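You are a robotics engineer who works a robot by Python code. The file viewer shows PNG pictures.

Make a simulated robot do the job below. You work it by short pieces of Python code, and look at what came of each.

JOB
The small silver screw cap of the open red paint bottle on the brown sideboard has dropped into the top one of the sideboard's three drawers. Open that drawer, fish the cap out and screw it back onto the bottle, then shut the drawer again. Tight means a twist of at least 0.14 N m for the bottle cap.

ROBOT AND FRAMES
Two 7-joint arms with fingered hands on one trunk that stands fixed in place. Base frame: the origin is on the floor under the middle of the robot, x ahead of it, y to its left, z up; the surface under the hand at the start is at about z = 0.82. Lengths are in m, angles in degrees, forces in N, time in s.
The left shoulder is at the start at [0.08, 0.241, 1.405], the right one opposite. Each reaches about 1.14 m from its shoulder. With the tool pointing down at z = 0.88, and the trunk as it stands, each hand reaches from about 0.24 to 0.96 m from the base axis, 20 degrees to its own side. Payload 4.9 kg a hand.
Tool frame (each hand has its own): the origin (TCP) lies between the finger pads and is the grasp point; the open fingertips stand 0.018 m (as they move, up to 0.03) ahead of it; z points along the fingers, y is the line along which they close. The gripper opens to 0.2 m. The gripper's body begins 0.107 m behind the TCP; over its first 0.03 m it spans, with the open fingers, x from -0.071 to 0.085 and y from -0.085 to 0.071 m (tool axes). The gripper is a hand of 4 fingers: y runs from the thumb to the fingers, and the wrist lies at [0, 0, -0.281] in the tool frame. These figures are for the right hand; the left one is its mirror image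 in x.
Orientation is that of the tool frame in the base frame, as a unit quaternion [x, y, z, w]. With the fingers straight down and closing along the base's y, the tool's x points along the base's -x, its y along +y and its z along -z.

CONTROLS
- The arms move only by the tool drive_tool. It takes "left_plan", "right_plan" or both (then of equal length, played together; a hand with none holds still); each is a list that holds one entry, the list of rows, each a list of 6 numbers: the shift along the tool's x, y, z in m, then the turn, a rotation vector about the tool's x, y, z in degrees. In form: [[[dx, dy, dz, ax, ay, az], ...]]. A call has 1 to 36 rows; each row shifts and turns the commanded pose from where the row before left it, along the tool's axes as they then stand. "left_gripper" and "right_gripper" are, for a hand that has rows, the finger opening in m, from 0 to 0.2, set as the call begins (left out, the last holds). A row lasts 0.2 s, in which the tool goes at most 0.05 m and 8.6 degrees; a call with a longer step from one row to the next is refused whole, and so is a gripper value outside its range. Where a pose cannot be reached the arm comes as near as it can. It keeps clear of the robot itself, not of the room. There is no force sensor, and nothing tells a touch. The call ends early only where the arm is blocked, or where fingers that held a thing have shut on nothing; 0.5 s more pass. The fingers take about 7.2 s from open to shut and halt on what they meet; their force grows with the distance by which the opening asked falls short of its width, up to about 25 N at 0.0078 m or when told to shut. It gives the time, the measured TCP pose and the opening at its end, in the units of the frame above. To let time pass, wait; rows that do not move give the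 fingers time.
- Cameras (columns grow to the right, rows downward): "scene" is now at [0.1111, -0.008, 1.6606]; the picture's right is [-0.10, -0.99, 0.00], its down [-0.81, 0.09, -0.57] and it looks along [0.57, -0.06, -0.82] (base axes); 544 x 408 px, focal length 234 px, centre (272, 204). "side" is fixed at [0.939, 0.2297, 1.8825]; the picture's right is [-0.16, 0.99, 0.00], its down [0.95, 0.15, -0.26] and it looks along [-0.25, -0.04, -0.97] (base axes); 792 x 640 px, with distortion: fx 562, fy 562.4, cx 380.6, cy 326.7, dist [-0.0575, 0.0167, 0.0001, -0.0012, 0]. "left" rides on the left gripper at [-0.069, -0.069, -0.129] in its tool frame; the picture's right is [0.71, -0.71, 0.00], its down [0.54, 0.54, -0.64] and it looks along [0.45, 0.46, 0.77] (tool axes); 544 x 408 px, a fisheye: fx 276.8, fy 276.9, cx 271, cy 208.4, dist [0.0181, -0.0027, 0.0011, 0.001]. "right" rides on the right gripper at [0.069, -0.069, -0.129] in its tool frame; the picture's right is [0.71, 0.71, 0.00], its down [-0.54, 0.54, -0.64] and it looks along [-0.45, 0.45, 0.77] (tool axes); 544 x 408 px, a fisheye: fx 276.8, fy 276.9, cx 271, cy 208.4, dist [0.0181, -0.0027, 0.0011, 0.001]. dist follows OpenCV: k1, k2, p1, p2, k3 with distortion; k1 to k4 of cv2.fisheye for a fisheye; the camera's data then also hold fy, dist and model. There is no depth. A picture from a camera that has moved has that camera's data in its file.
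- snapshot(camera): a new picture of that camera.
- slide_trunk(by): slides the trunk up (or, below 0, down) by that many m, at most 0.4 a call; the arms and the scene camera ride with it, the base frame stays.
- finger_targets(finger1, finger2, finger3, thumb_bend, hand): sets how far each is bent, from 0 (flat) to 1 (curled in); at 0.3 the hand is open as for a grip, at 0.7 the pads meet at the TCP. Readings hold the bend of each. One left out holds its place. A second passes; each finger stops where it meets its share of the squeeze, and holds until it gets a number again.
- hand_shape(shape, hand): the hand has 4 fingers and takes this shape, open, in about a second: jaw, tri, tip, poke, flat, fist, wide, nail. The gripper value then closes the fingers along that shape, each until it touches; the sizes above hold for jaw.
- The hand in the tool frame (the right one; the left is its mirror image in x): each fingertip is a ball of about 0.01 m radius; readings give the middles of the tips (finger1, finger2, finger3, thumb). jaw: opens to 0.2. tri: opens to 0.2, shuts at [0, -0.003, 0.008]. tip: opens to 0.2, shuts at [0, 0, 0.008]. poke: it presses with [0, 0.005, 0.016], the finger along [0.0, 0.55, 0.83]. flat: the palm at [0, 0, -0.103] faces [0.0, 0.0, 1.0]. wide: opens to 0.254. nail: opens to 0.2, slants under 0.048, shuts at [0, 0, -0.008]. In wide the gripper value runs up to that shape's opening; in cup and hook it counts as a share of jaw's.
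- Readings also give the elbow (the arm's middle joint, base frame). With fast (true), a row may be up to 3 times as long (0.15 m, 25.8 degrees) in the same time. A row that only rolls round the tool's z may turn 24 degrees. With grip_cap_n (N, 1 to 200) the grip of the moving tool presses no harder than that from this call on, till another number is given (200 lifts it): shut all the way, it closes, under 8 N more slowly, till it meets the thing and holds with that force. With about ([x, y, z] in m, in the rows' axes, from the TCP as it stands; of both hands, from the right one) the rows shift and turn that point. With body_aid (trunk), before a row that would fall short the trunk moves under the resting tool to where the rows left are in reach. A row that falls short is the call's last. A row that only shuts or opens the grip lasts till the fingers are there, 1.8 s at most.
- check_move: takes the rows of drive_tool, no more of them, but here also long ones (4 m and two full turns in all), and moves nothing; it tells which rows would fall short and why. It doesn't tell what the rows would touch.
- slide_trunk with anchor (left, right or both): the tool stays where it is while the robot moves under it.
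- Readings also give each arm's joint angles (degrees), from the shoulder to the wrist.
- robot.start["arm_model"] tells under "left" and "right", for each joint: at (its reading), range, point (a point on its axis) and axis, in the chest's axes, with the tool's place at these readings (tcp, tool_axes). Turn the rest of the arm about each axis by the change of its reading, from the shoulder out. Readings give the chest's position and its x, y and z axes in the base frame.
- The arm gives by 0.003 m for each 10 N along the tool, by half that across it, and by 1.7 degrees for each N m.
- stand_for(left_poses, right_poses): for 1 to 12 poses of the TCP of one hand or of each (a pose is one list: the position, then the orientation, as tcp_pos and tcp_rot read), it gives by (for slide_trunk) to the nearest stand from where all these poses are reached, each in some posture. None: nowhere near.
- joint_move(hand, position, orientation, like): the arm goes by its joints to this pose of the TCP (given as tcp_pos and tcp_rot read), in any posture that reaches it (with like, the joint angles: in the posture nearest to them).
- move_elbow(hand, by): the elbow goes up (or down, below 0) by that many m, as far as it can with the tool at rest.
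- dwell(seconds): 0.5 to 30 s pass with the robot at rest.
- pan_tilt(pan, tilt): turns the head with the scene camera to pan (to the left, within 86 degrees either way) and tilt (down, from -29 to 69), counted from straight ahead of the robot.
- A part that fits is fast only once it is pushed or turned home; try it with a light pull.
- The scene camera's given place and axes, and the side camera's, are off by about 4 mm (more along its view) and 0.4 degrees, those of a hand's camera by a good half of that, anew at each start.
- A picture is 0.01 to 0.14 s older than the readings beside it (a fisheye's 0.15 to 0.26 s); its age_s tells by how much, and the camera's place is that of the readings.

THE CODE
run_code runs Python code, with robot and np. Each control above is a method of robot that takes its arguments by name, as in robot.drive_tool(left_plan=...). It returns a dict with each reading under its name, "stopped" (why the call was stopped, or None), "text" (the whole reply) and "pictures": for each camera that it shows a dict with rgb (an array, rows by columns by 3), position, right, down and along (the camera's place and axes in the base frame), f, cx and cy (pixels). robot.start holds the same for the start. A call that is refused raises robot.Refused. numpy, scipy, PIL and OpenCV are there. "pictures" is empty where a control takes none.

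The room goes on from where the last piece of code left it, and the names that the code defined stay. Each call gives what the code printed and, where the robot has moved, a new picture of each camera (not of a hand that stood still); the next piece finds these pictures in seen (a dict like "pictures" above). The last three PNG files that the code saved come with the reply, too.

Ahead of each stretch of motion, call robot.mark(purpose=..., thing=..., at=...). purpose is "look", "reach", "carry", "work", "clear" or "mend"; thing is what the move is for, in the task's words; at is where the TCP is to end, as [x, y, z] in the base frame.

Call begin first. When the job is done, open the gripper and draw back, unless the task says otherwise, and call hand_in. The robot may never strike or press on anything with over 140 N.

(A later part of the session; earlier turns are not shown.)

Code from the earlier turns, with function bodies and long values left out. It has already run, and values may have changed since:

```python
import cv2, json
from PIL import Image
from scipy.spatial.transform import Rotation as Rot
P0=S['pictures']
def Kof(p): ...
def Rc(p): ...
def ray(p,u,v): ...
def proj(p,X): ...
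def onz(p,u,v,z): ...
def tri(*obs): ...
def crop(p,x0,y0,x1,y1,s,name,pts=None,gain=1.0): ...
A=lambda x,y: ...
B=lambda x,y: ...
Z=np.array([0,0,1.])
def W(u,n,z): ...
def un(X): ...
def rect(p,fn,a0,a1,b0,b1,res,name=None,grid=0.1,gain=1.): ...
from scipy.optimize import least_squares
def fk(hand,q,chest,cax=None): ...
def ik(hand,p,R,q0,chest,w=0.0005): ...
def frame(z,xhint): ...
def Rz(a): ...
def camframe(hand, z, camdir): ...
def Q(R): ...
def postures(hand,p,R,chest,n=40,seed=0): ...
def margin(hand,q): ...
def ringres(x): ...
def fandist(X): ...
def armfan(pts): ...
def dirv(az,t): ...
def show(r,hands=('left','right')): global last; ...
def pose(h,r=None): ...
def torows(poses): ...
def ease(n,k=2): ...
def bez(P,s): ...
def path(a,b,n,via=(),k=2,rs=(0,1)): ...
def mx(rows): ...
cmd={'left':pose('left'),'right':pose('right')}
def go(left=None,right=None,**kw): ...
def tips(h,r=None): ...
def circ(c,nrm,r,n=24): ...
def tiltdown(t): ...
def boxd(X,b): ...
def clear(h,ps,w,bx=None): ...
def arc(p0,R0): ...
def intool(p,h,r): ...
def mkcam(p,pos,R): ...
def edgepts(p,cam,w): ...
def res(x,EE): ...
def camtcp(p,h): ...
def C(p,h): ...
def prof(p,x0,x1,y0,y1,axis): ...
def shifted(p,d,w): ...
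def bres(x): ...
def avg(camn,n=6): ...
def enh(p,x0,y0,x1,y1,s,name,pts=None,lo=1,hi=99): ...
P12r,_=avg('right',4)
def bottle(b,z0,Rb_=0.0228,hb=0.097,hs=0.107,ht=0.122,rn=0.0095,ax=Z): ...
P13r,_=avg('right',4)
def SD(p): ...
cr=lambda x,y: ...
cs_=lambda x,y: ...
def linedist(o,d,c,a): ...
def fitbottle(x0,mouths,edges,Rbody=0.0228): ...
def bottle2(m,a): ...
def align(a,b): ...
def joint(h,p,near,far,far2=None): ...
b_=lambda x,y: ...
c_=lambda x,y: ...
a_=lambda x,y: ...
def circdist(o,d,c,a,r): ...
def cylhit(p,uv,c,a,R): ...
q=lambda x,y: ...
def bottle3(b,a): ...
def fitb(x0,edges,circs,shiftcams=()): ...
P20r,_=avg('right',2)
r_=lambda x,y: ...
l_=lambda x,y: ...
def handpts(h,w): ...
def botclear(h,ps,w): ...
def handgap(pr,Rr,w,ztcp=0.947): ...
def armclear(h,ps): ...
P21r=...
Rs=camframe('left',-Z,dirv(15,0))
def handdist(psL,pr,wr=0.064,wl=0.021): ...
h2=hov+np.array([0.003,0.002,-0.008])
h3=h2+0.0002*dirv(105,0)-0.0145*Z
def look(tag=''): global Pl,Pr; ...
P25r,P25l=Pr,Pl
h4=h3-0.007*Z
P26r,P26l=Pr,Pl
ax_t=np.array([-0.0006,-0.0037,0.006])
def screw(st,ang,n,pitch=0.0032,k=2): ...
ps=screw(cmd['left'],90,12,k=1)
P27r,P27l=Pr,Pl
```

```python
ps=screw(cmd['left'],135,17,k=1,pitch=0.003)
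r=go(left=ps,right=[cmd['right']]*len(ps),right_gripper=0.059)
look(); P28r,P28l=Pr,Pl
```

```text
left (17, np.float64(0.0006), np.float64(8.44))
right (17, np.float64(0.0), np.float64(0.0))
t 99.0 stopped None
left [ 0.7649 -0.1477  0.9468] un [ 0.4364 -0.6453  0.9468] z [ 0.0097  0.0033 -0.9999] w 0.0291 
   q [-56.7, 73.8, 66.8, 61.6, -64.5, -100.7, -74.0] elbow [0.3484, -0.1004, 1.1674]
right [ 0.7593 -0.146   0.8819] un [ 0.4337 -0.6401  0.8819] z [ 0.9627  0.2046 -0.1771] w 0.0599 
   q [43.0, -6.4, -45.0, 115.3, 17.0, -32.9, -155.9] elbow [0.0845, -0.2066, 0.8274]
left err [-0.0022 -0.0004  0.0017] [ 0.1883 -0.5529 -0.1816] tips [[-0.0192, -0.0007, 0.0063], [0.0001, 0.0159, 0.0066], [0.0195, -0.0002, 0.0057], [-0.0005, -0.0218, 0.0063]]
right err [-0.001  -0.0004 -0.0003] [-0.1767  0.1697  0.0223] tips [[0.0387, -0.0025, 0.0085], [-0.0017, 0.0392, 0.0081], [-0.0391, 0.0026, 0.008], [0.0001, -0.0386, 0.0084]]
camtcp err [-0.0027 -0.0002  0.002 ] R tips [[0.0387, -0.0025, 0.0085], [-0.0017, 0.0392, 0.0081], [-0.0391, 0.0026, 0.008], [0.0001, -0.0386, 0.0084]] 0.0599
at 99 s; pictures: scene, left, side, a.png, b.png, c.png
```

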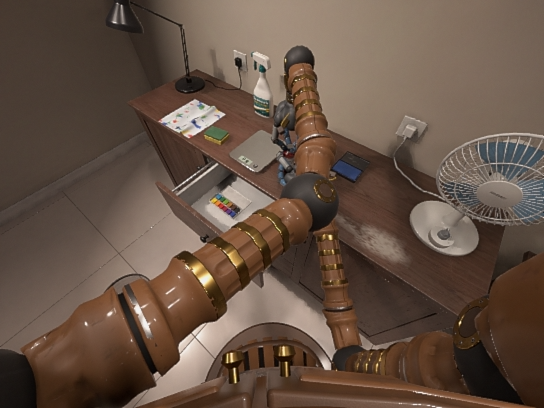

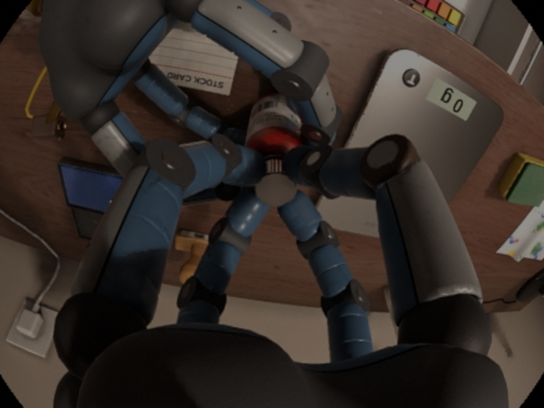

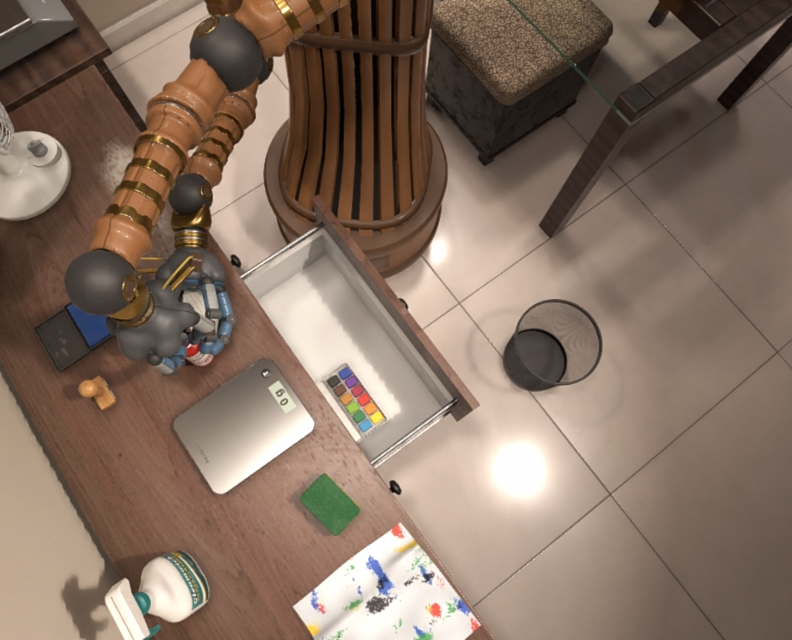

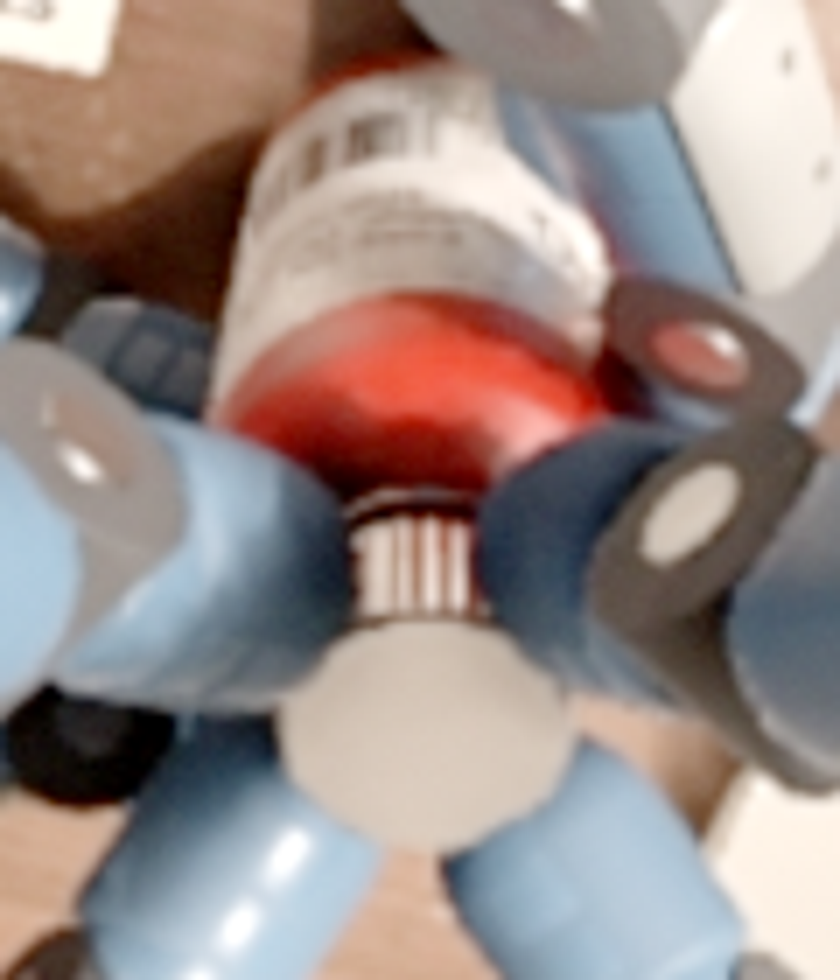

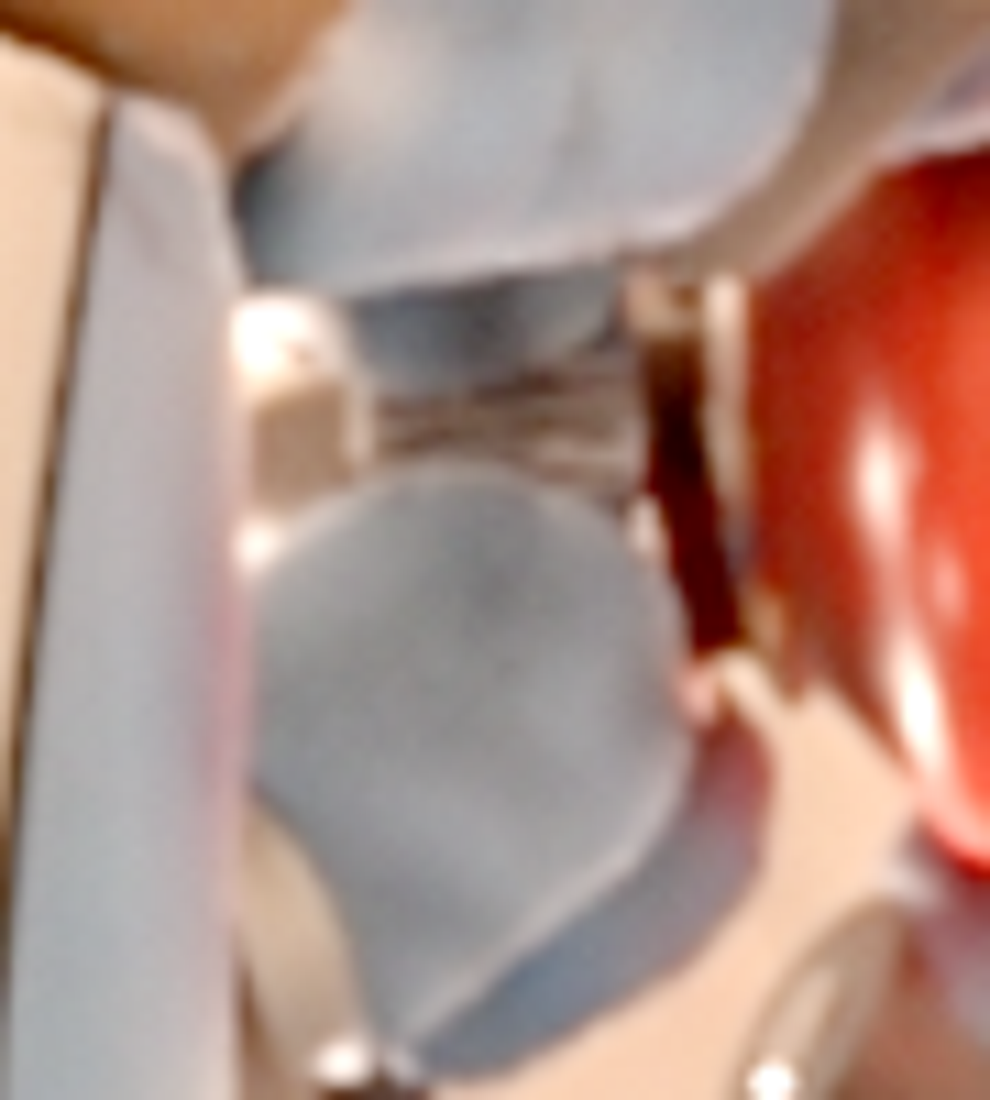

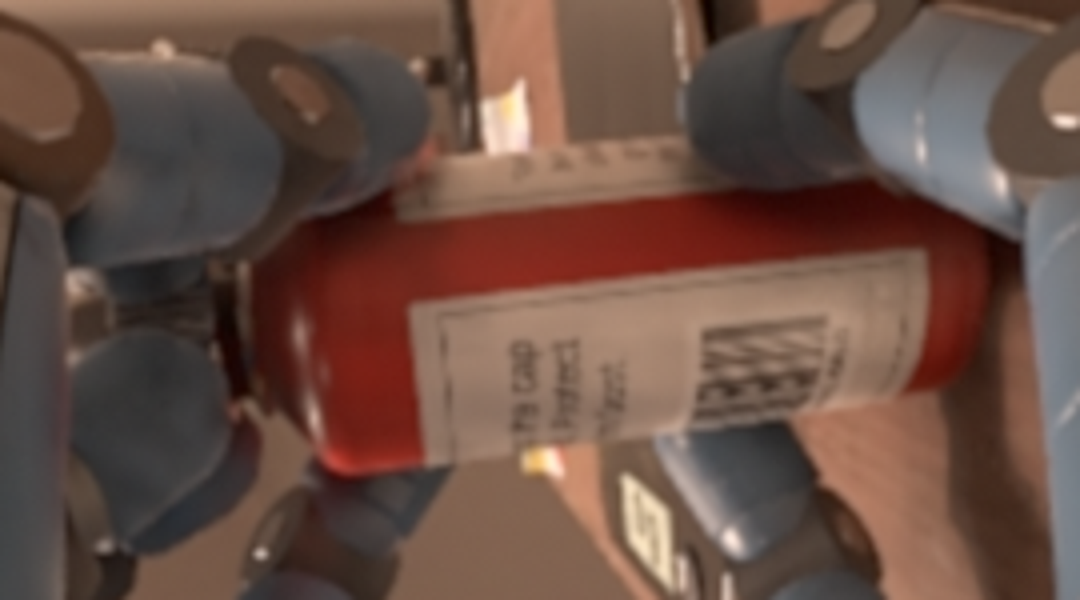

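```python
print(last['text'].split('left joints')[-1][:60])
ps=screw(cmd['left'],90,12,k=1,pitch=0.0033)
r=go(left=ps)
look(); P29r,P29l=Pr,Pl
```

```text
allow a turn about the tool's z of: [100.0, -240.0]
right j
left (12, np.float64(0.0005), np.float64(8.18))
t 101.9 stopped None
left [ 0.7605 -0.1453  0.9459] un [ 0.435  -0.6405  0.9459] z [ 0.0056  0.0008 -1.    ] w 0.0281 
   q [-54.8, 69.0, 57.6, 62.8, -55.3, -105.7, -161.2] elbow [0.3551, -0.0891, 1.1386]
left err [-0.0016  0.0001  0.0017] [ 0.0423 -0.3213  0.6872] tips [[-0.0194, 0.0013, 0.0069], [-0.0006, 0.0172, 0.0078], [0.0182, -0.0029, 0.0049], [-0.0004, -0.0208, 0.0062]]
camtcp err [-0.0014 -0.0004  0.001 ] R tips [[0.0377, -0.002, 0.0074], [-0.0032, 0.0388, 0.0074], [-0.0391, 0.0026, 0.008], [-0.0003, -0.0374, 0.0085]] 0.059
at 103 s; pictures: scene, left, side, a.png, b.png, c.png
```

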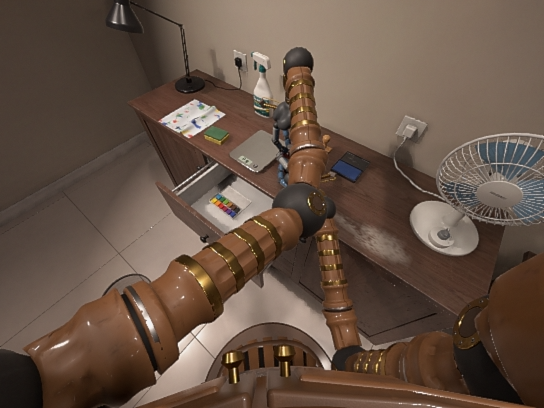

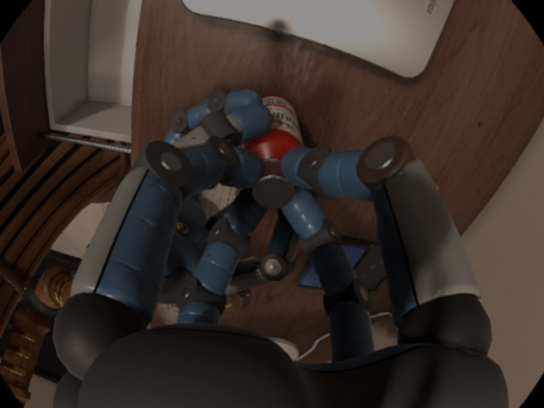

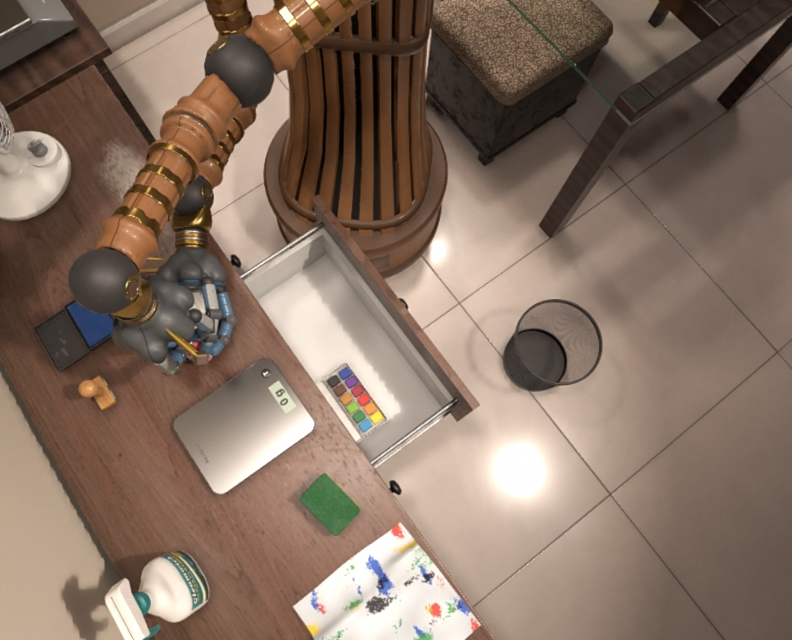

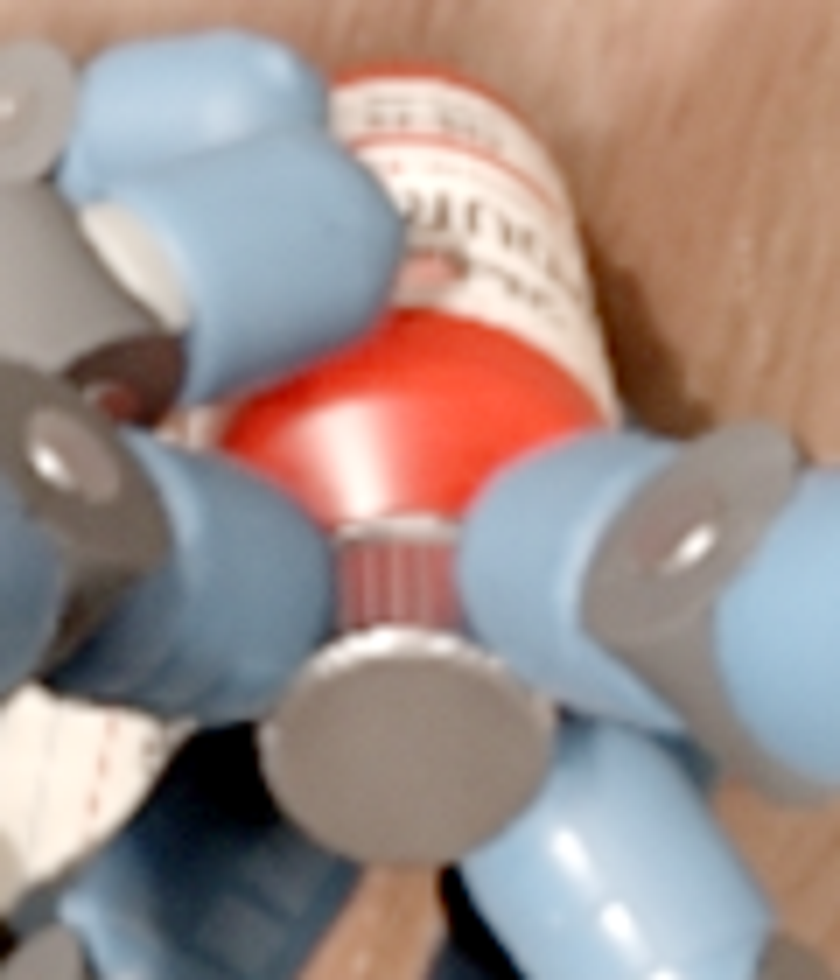

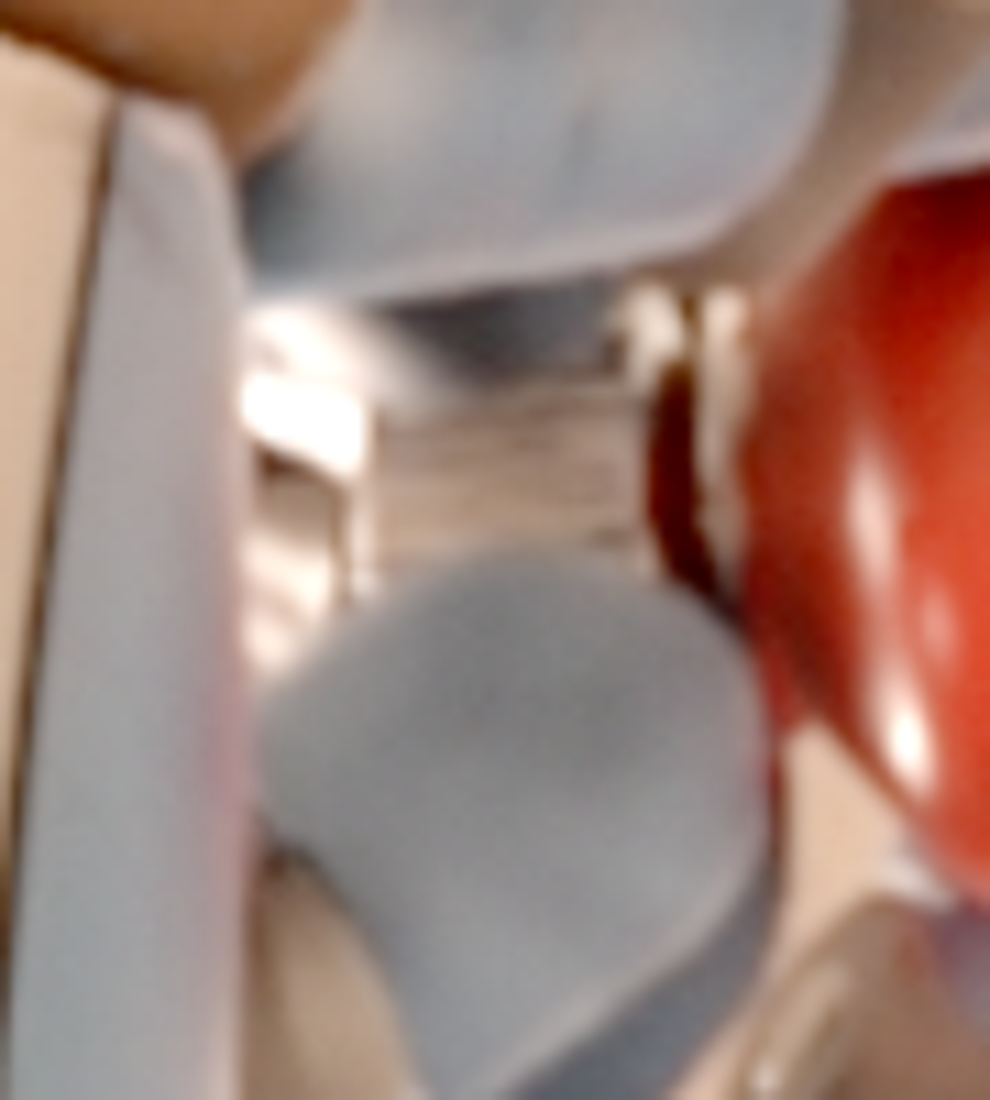

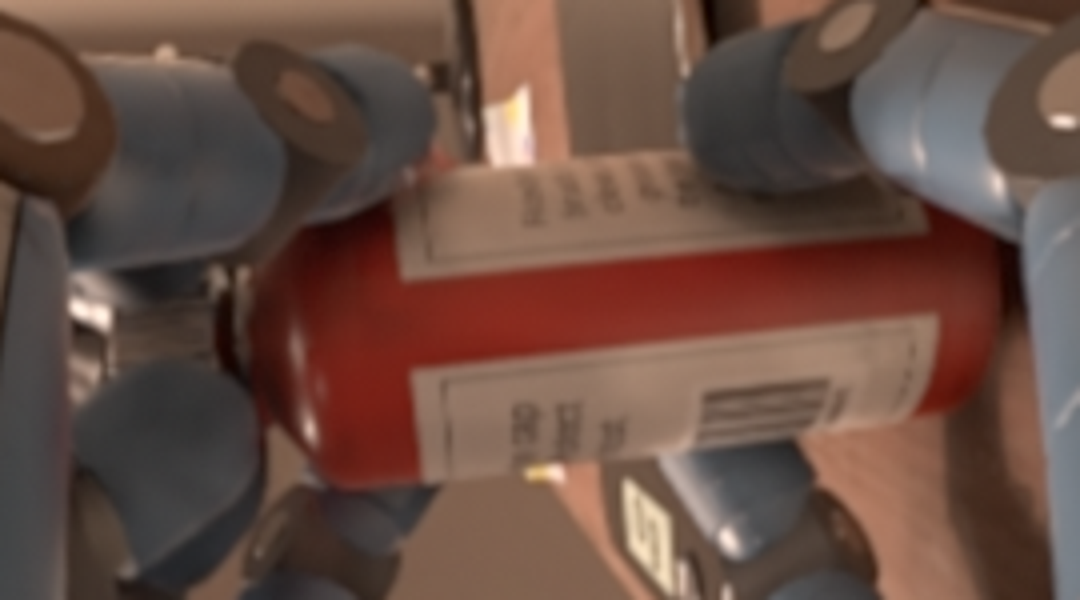

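```python
def rotbetween(p,q,boxes_,plane=None):
    g=lambda a:np.clip(np.log(a['rgb'].astype(float).mean(2)+8)*70-140,0,255).astype(np.float32)
    A_,B_=g(p),g(q); va=[];vb=[]
    for x0,y0,x1,y1 in boxes_:
        Wm=np.eye(2,3,dtype=np.float32)
        try: cc,Wm=cv2.findTransformECC(A_[y0:y1,x0:x1],B_[y0:y1,x0:x1],Wm,cv2.MOTION_TRANSLATION,(3,100,1e-6),None,3)
        except Exception: print('no fit'); continue
        c=np.array([(x0+x1)/2,(y0+y1)/2]); d0=ray(p,*c)[1]; d1=ray(p,*(c+Wm[:,2]))[1]
        print((x0,y0),round(cc,3),Wm[:,2],'yaw of camera',round(float(np.degrees(np.arctan2(d0[1],d0[0])-np.arctan2(d1[1],d1[0]))),3))
bx=[(115,45,170,90),(205,30,275,85),(262,55,315,105),(468,190,530,260)]
print('27->28'); rotbetween(P27r,P28r,bx)
print('28->29'); rotbetween(P28r,P29r,bx)
for p,a in ((P25l,0),(P26l,0),(P27l,90),(P28l,225),(P29l,315)):
    print(a,Rot.from_matrix(camtcp(p,'left')[1]@(Rs@Rz(a)).T).as_rotvec(degrees=True))
Ps,_=avg('side',4)
a=np.hstack([P0['side']['rgb'][400:530,100:240],Ps['rgb'][400:530,100:240].astype(np.uint8)])
Image.fromarray(a).resize((a.shape[1]*5,a.shape[0]*5),Image.BICUBIC).save('a.png')
a=np.hstack([q['rgb'][90:270,150:250] for q in (P12r,P13r,P20r,P21r)]); a=(255*(a/255)**(1/1.6)).astype(np.uint8)
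Image.fromarray(a).resize((a.shape[1]*4,a.shape[0]*4),Image.BICUBIC).save('b.png')
enh(P29l,245,95,315,155,14,'c.png')
```

```text
27->28
(115, 45) 0.815 [-0.4837  0.2095] yaw of camera -0.024
(205, 30) 0.783 [-0.5824  0.1149] yaw of camera -0.016
(262, 55) 0.983 [-0.19    0.7609] yaw of camera -0.159
(468, 190) 0.994 [0.1227 0.505 ] yaw of camera -0.16
28->29
(115, 45) 0.991 [1.0358 1.0345] yaw of camera -0.247
(205, 30) 0.92 [0.8616 1.2636] yaw of camera -0.268
(262, 55) 0.959 [0.4933 1.8725] yaw of camera -0.396
(468, 190) 0.978 [-0.2843  0.6606] yaw of camera -0.174
0 [-0.0021 -0.4001  0.0434]
0 [-0.0667 -0.5918  0.1143]
90 [-0.0272 -0.1307 -0.0953]
225 [ 0.2351 -0.7529 -0.1638]
315 [ 0.0108 -0.3513  0.1345]
at 103 s; pictures: a.png, b.png, c.png
```

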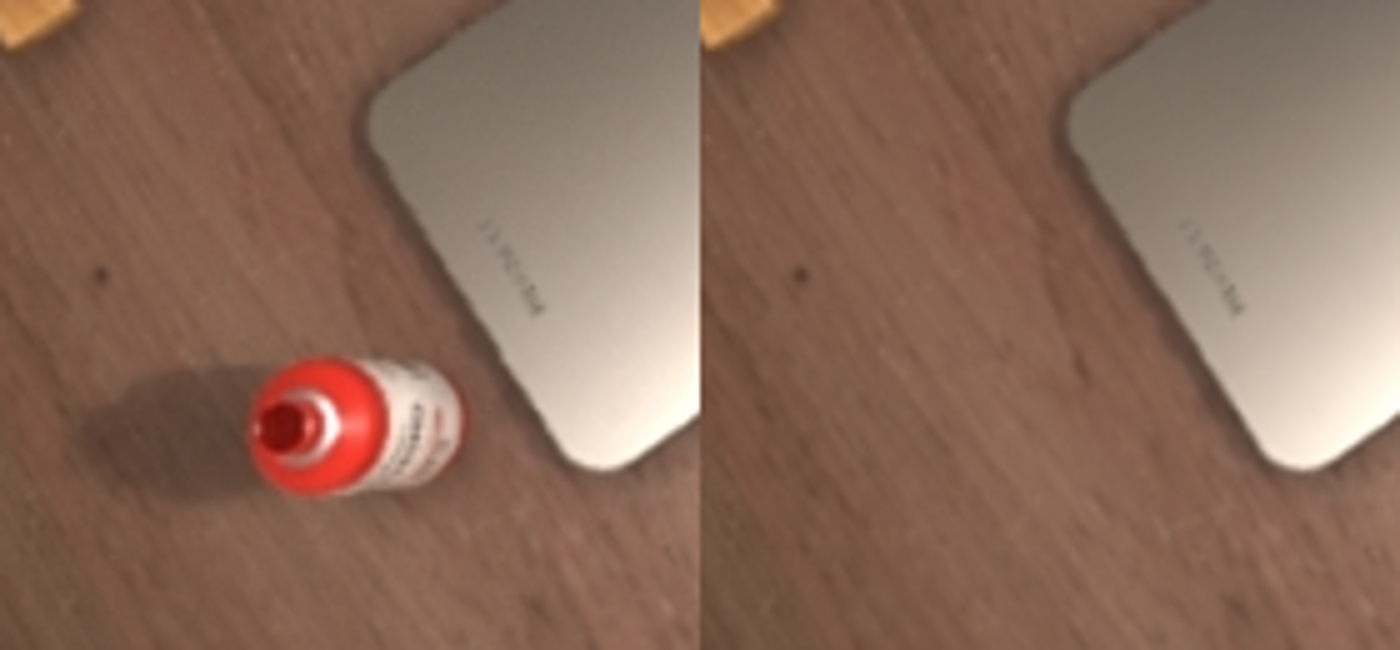

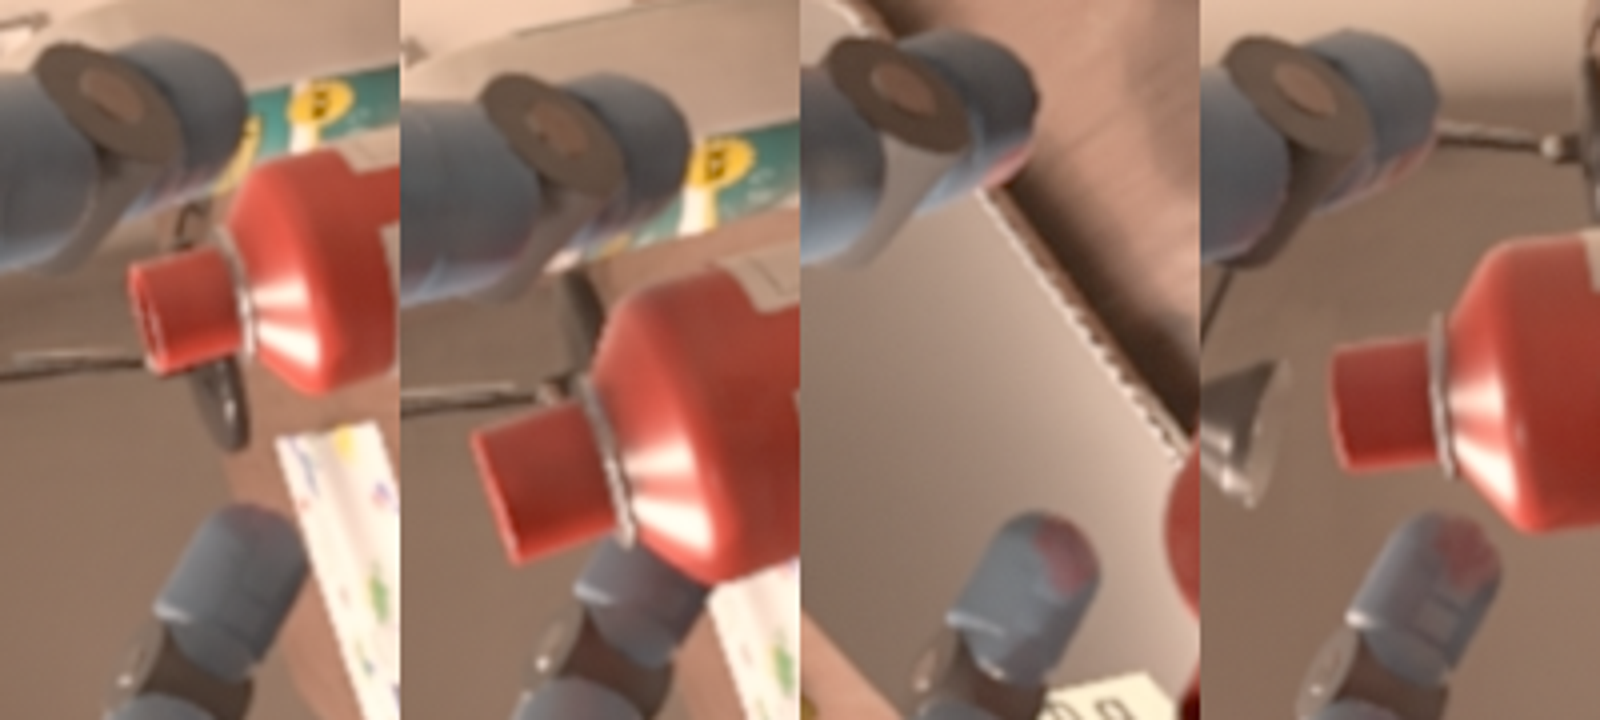

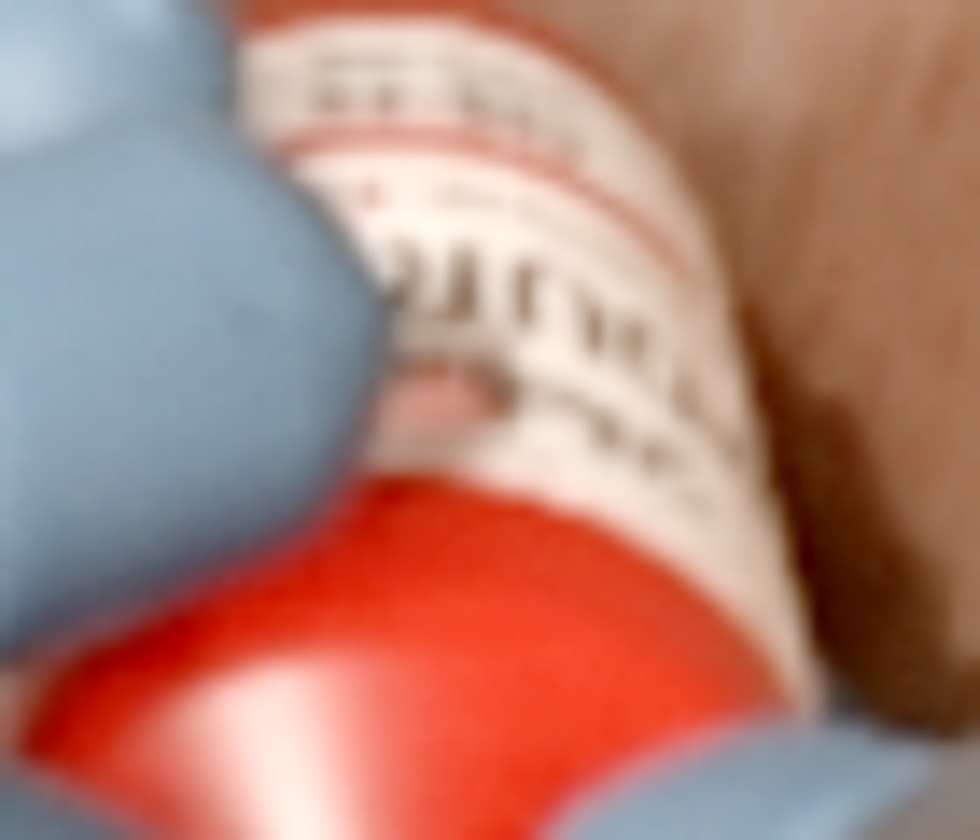

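```python
ax_t=np.array([-0.0006,-0.002,0.006])
st=cmd['left']; dn=(st[0]-0.0015*Z,st[1])
ps=path(st,dn,3,k=1)+screw(dn,9,3,pitch=0,k=0)[1:]
print(robot.check_move(left_plan=[torows(ps)])['text'].split('\n')[0])
r=go(left=ps,right=[cmd['right']]*len(ps),right_gripper=0.053,left_gripper=0.0,grip_cap_n=20)
look(); P30r,P30l=Pr,Pl
print('28->30'); rotbetween(P28r,P30r,bx)
print(Rot.from_matrix(camtcp(P30l,'left')[1]@cmd['left'][1].T).as_rotvec(degrees=True))
```

```text
every row is in reach
left (6, np.float64(0.0008), np.float64(3.0))
right (6, np.float64(0.0), np.float64(0.0))
t 105.0 stopped None
left [ 0.7602 -0.146   0.9455] un [ 0.4343 -0.6408  0.9455] z [ 0.0028  0.0002 -1.    ] w 0.0274 
   q [-54.3, 68.3, 55.9, 62.8, -53.6, -106.7, -169.8] elbow [0.3556, -0.0831, 1.1318]
right [ 0.7594 -0.1453  0.8827] un [ 0.4342 -0.6397  0.8827] z [ 0.965   0.1976 -0.1726] w 0.057 
   q [43.0, -6.4, -45.2, 115.1, 16.4, -32.3, -155.4] elbow [0.086, -0.2051, 0.8272]
left err [-0.0018 -0.0009  0.0028] [ 0.0085 -0.1619  0.1619] tips [[-0.0186, 0.0032, 0.005], [0.0012, 0.0169, 0.0074], [0.0189, -0.0054, 0.0049], [0.0003, -0.0206, 0.006]]
right err [-0.0009  0.0003  0.0005] [-0.1543 -0.0958 -0.3999] tips [[0.0363, -0.0031, 0.0066], [-0.0042, 0.0369, 0.0083], [-0.0354, 0.0025, 0.0084], [-0.0003, -0.0377, 0.0073]]
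camtcp err [-0.0021  0.0007  0.0022] R tips [[0.0363, -0.0031, 0.0066], [-0.0042, 0.0369, 0.0083], [-0.0354, 0.0025, 0.0084], [-0.0003, -0.0377, 0.0073]] 0.057
28->30
(115, 45) 0.934 [0.9329 1.282 ] yaw of camera -0.293
(205, 30) 0.995 [0.7596 1.5123] yaw of camera -0.317
(262, 55) 0.968 [0.4443 2.0084] yaw of camera -0.424
(468, 190) 0.992 [-0.5703  1.7952] yaw of camera -0.489
[-0.0713 -0.1706  0.3363]
at 105 s; pictures: scene, left, side, a.png, b.png, c.png
```

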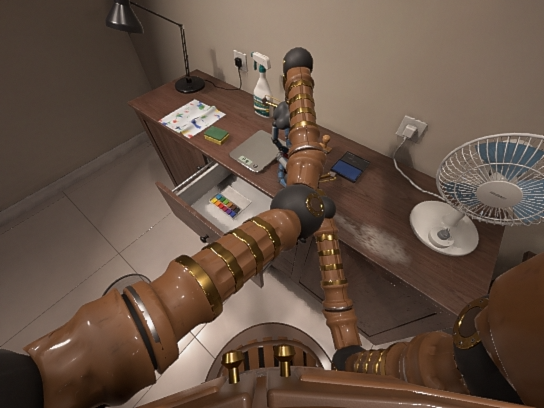

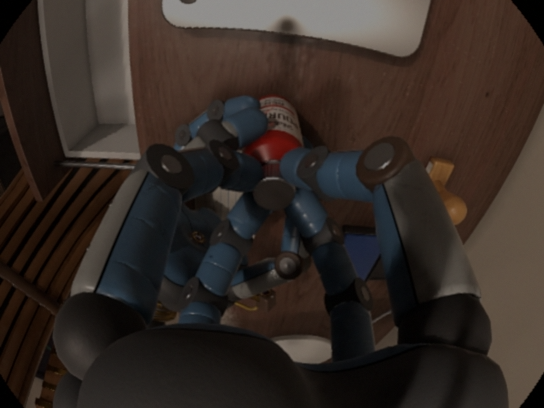

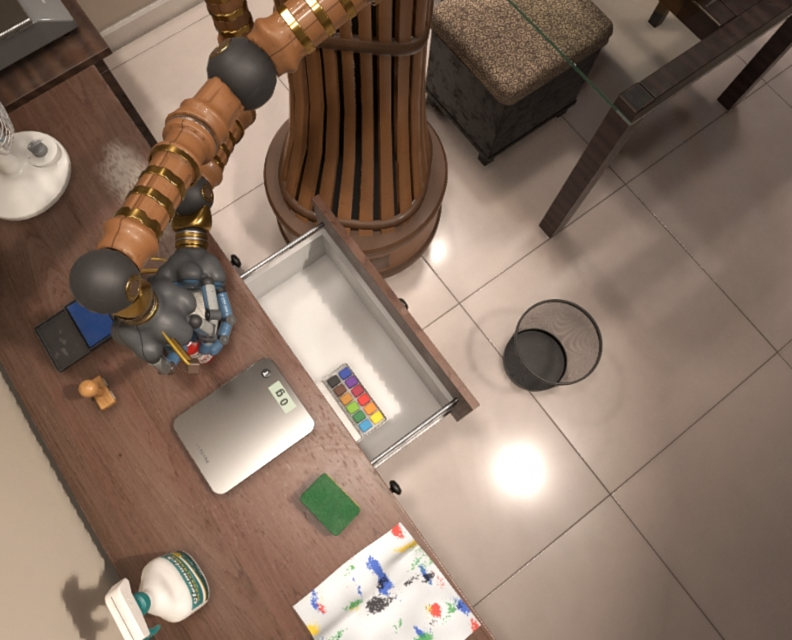

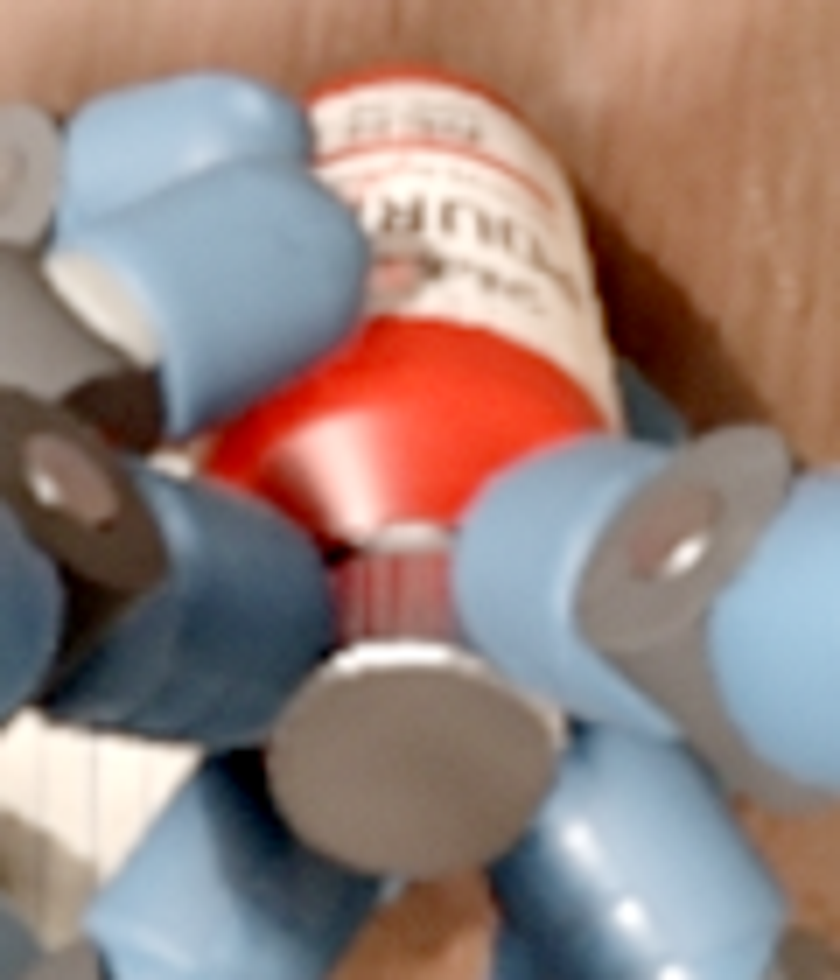

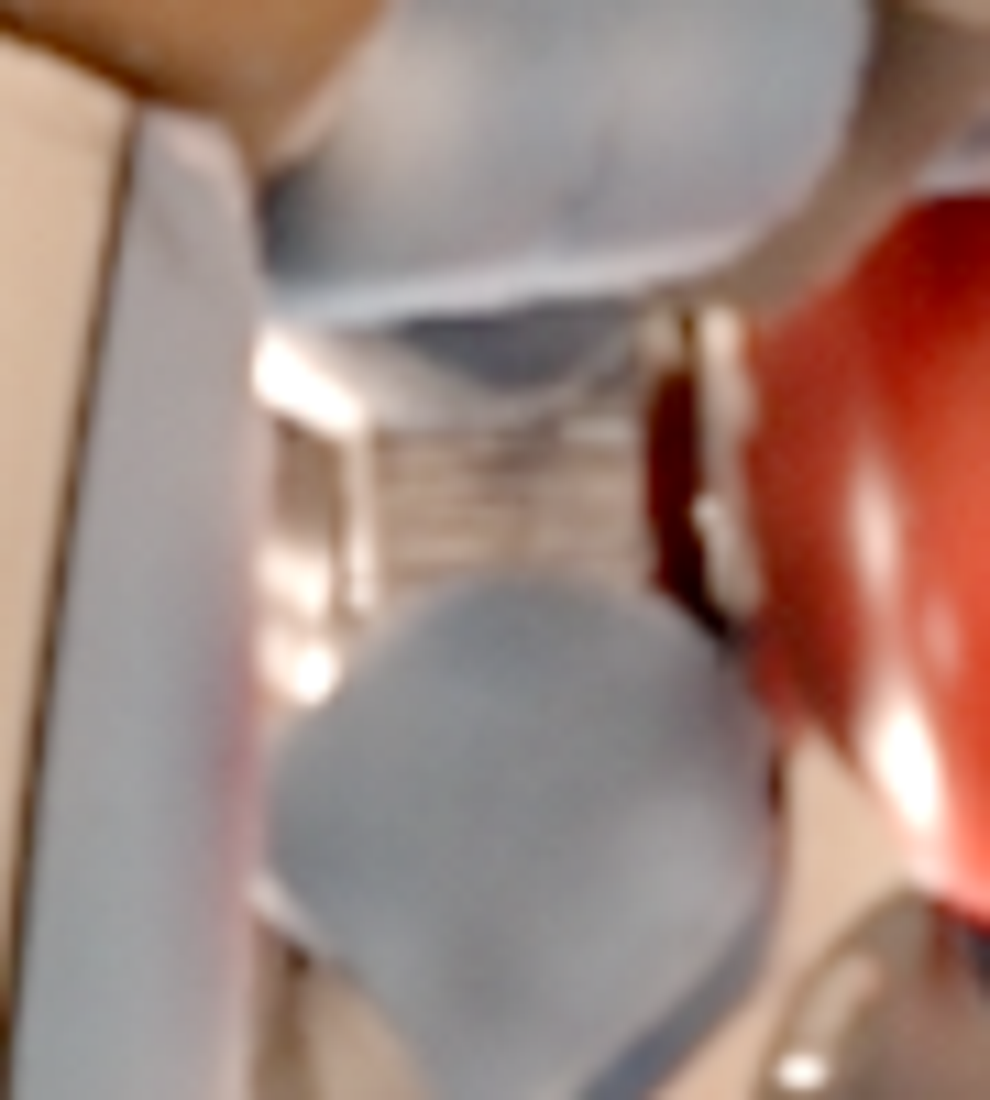

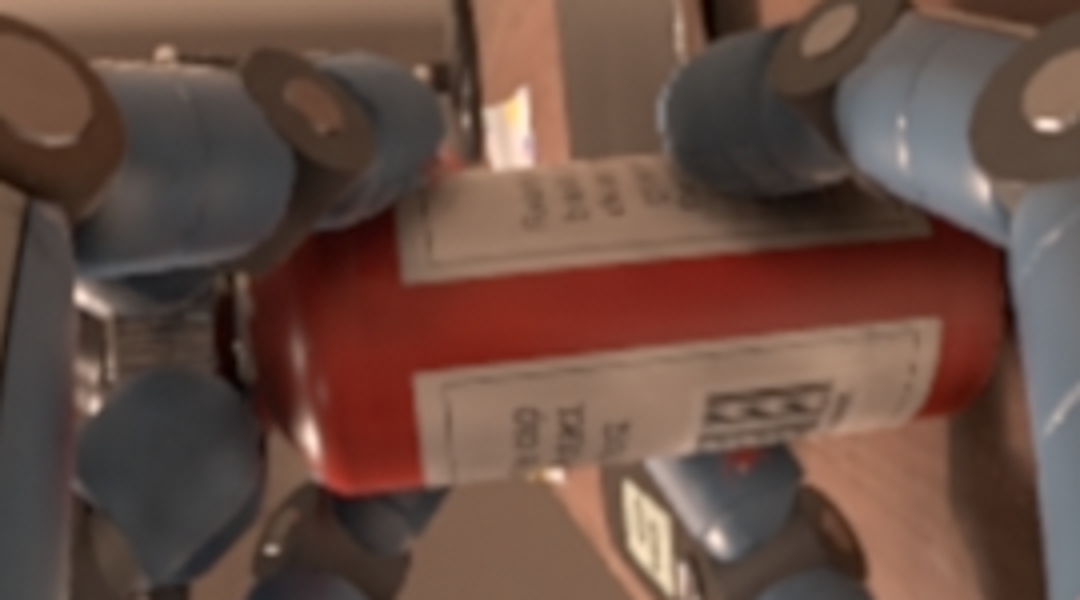

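```python
st=cmd['left']; up=(st[0]+0.003*Z,st[1])
robot.mark(purpose='clear',thing='silver screw cap',at=(st[0]+0.05*Z).tolist())
r=go(left=[st,up,up],left_gripper=0.042)
look(); P31r,P31l=Pr,Pl
print('30->31'); rotbetween(P30r,P31r,bx)
def campose_change(p,q,bxs,h='left'):
    g=lambda a:np.clip(np.log(a['rgb'].astype(float).mean(2)+8)*70-140,0,255).astype(np.float32)
    A_,B_=g(p),g(q); cam=C(p,h); Xs=[];uv=[]; t0=camtcp(p,h)[0]
    for x0,y0,x1,y1,z in bxs:
        Wm=np.eye(2,3,dtype=np.float32)
        try: cc,Wm=cv2.findTransformECC(A_[y0:y1,x0:x1],B_[y0:y1,x0:x1],Wm,cv2.MOTION_TRANSLATION,(3,200,1e-6),None,3)
        except Exception: continue
        c=np.array([(x0+x1)/2,(y0+y1)/2]); print((x0,y0),round(cc,3),Wm[:,2])
        if cc>0.9: Xs.append(onz(cam,*c,z)); uv.append(c+Wm[:,2])
    def f(x):
        Rm=Rot.from_rotvec(x[3:]).as_matrix(); c2=mkcam(cam,t0+x[:3]+Rm@(cam['position']-t0),Rm@Rc(cam)); return (proj(c2,Xs)-uv).ravel()
    s=least_squares(f,np.zeros(6),x_scale=0.001); sd_=np.sqrt(np.diag(np.linalg.inv(s.jac.T@s.jac))*(s.fun@s.fun)/(len(s.fun)-6))
    print('shift',s.x[:3],'rot',np.degrees(s.x[3:]),'+-',np.degrees(sd_[3:]))
campose_change(P30l,P31l,[(150,2,200,40,0.837),(395,25,440,65,0.837),(50,135,90,178,0.72),(10,170,55,215,0.78),(432,150,475,200,0.84),(85,105,135,150,0.6),(5,240,55,300,0.5),(320,70,400,125,0.82),(440,60,510,130,0.82)])
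```

```text
left (2, np.float64(0.003), np.float64(0.0))
t 105.9 stopped None
left [ 0.7605 -0.146   0.9456] un [ 0.4345 -0.641   0.9456] z [ 0.0055  0.0031 -1.    ] w 0.0373 
   q [-54.2, 68.3, 55.8, 62.8, -53.6, -106.8, -170.1] elbow [0.3592, -0.0823, 1.1307]
left err [-0.0015 -0.0009 -0.0001] [ 0.1787 -0.315   0.0767] tips [[-0.0237, 0.0019, 0.005], [0.0033, 0.0233, 0.0061], [0.0238, -0.0057, 0.006], [-0.0003, -0.0249, 0.0059]]
camtcp err [-0.0019  0.001   0.0006] R tips [[0.0363, -0.0031, 0.0066], [-0.0037, 0.0356, 0.007], [-0.0355, 0.0025, 0.0066], [-0.0006, -0.0365, 0.0077]] 0.0574
30->31
(115, 45) 0.964 [ 0.1311 -1.1729] yaw of camera 0.233
(205, 30) 0.894 [ 0.2404 -1.2562] yaw of camera 0.253
(262, 55) 0.964 [ 0.4842 -0.6607] yaw of camera 0.137
(468, 190) 0.988 [ 0.1548 -1.4362] yaw of camera 0.418
(150, 2) 0.931 [-0.4284  0.7309]
(395, 25) 0.974 [-0.7785 -0.2465]
(50, 135) 0.996 [0.7105 0.6667]
(10, 170) 0.996 [0.9727 0.8025]
(432, 150) 0.718 [ 1.9032 -1.603 ]
(85, 105) 0.811 [-6.6921  2.6235]
(5, 240) 0.991 [1.1856 0.5169]
(320, 70) 0.748 [-0.4502 -0.3094]
(440, 60) 0.819 [-0.0058 -0.6319]
shift [0.0005 0.0001 0.0005] rot [ 0.0556  0.0387 -0.246 ] +- [0.1289 0.0262 0.0265]
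at 107 s; pictures: scene, left, side, a.png, b.png, c.png
```

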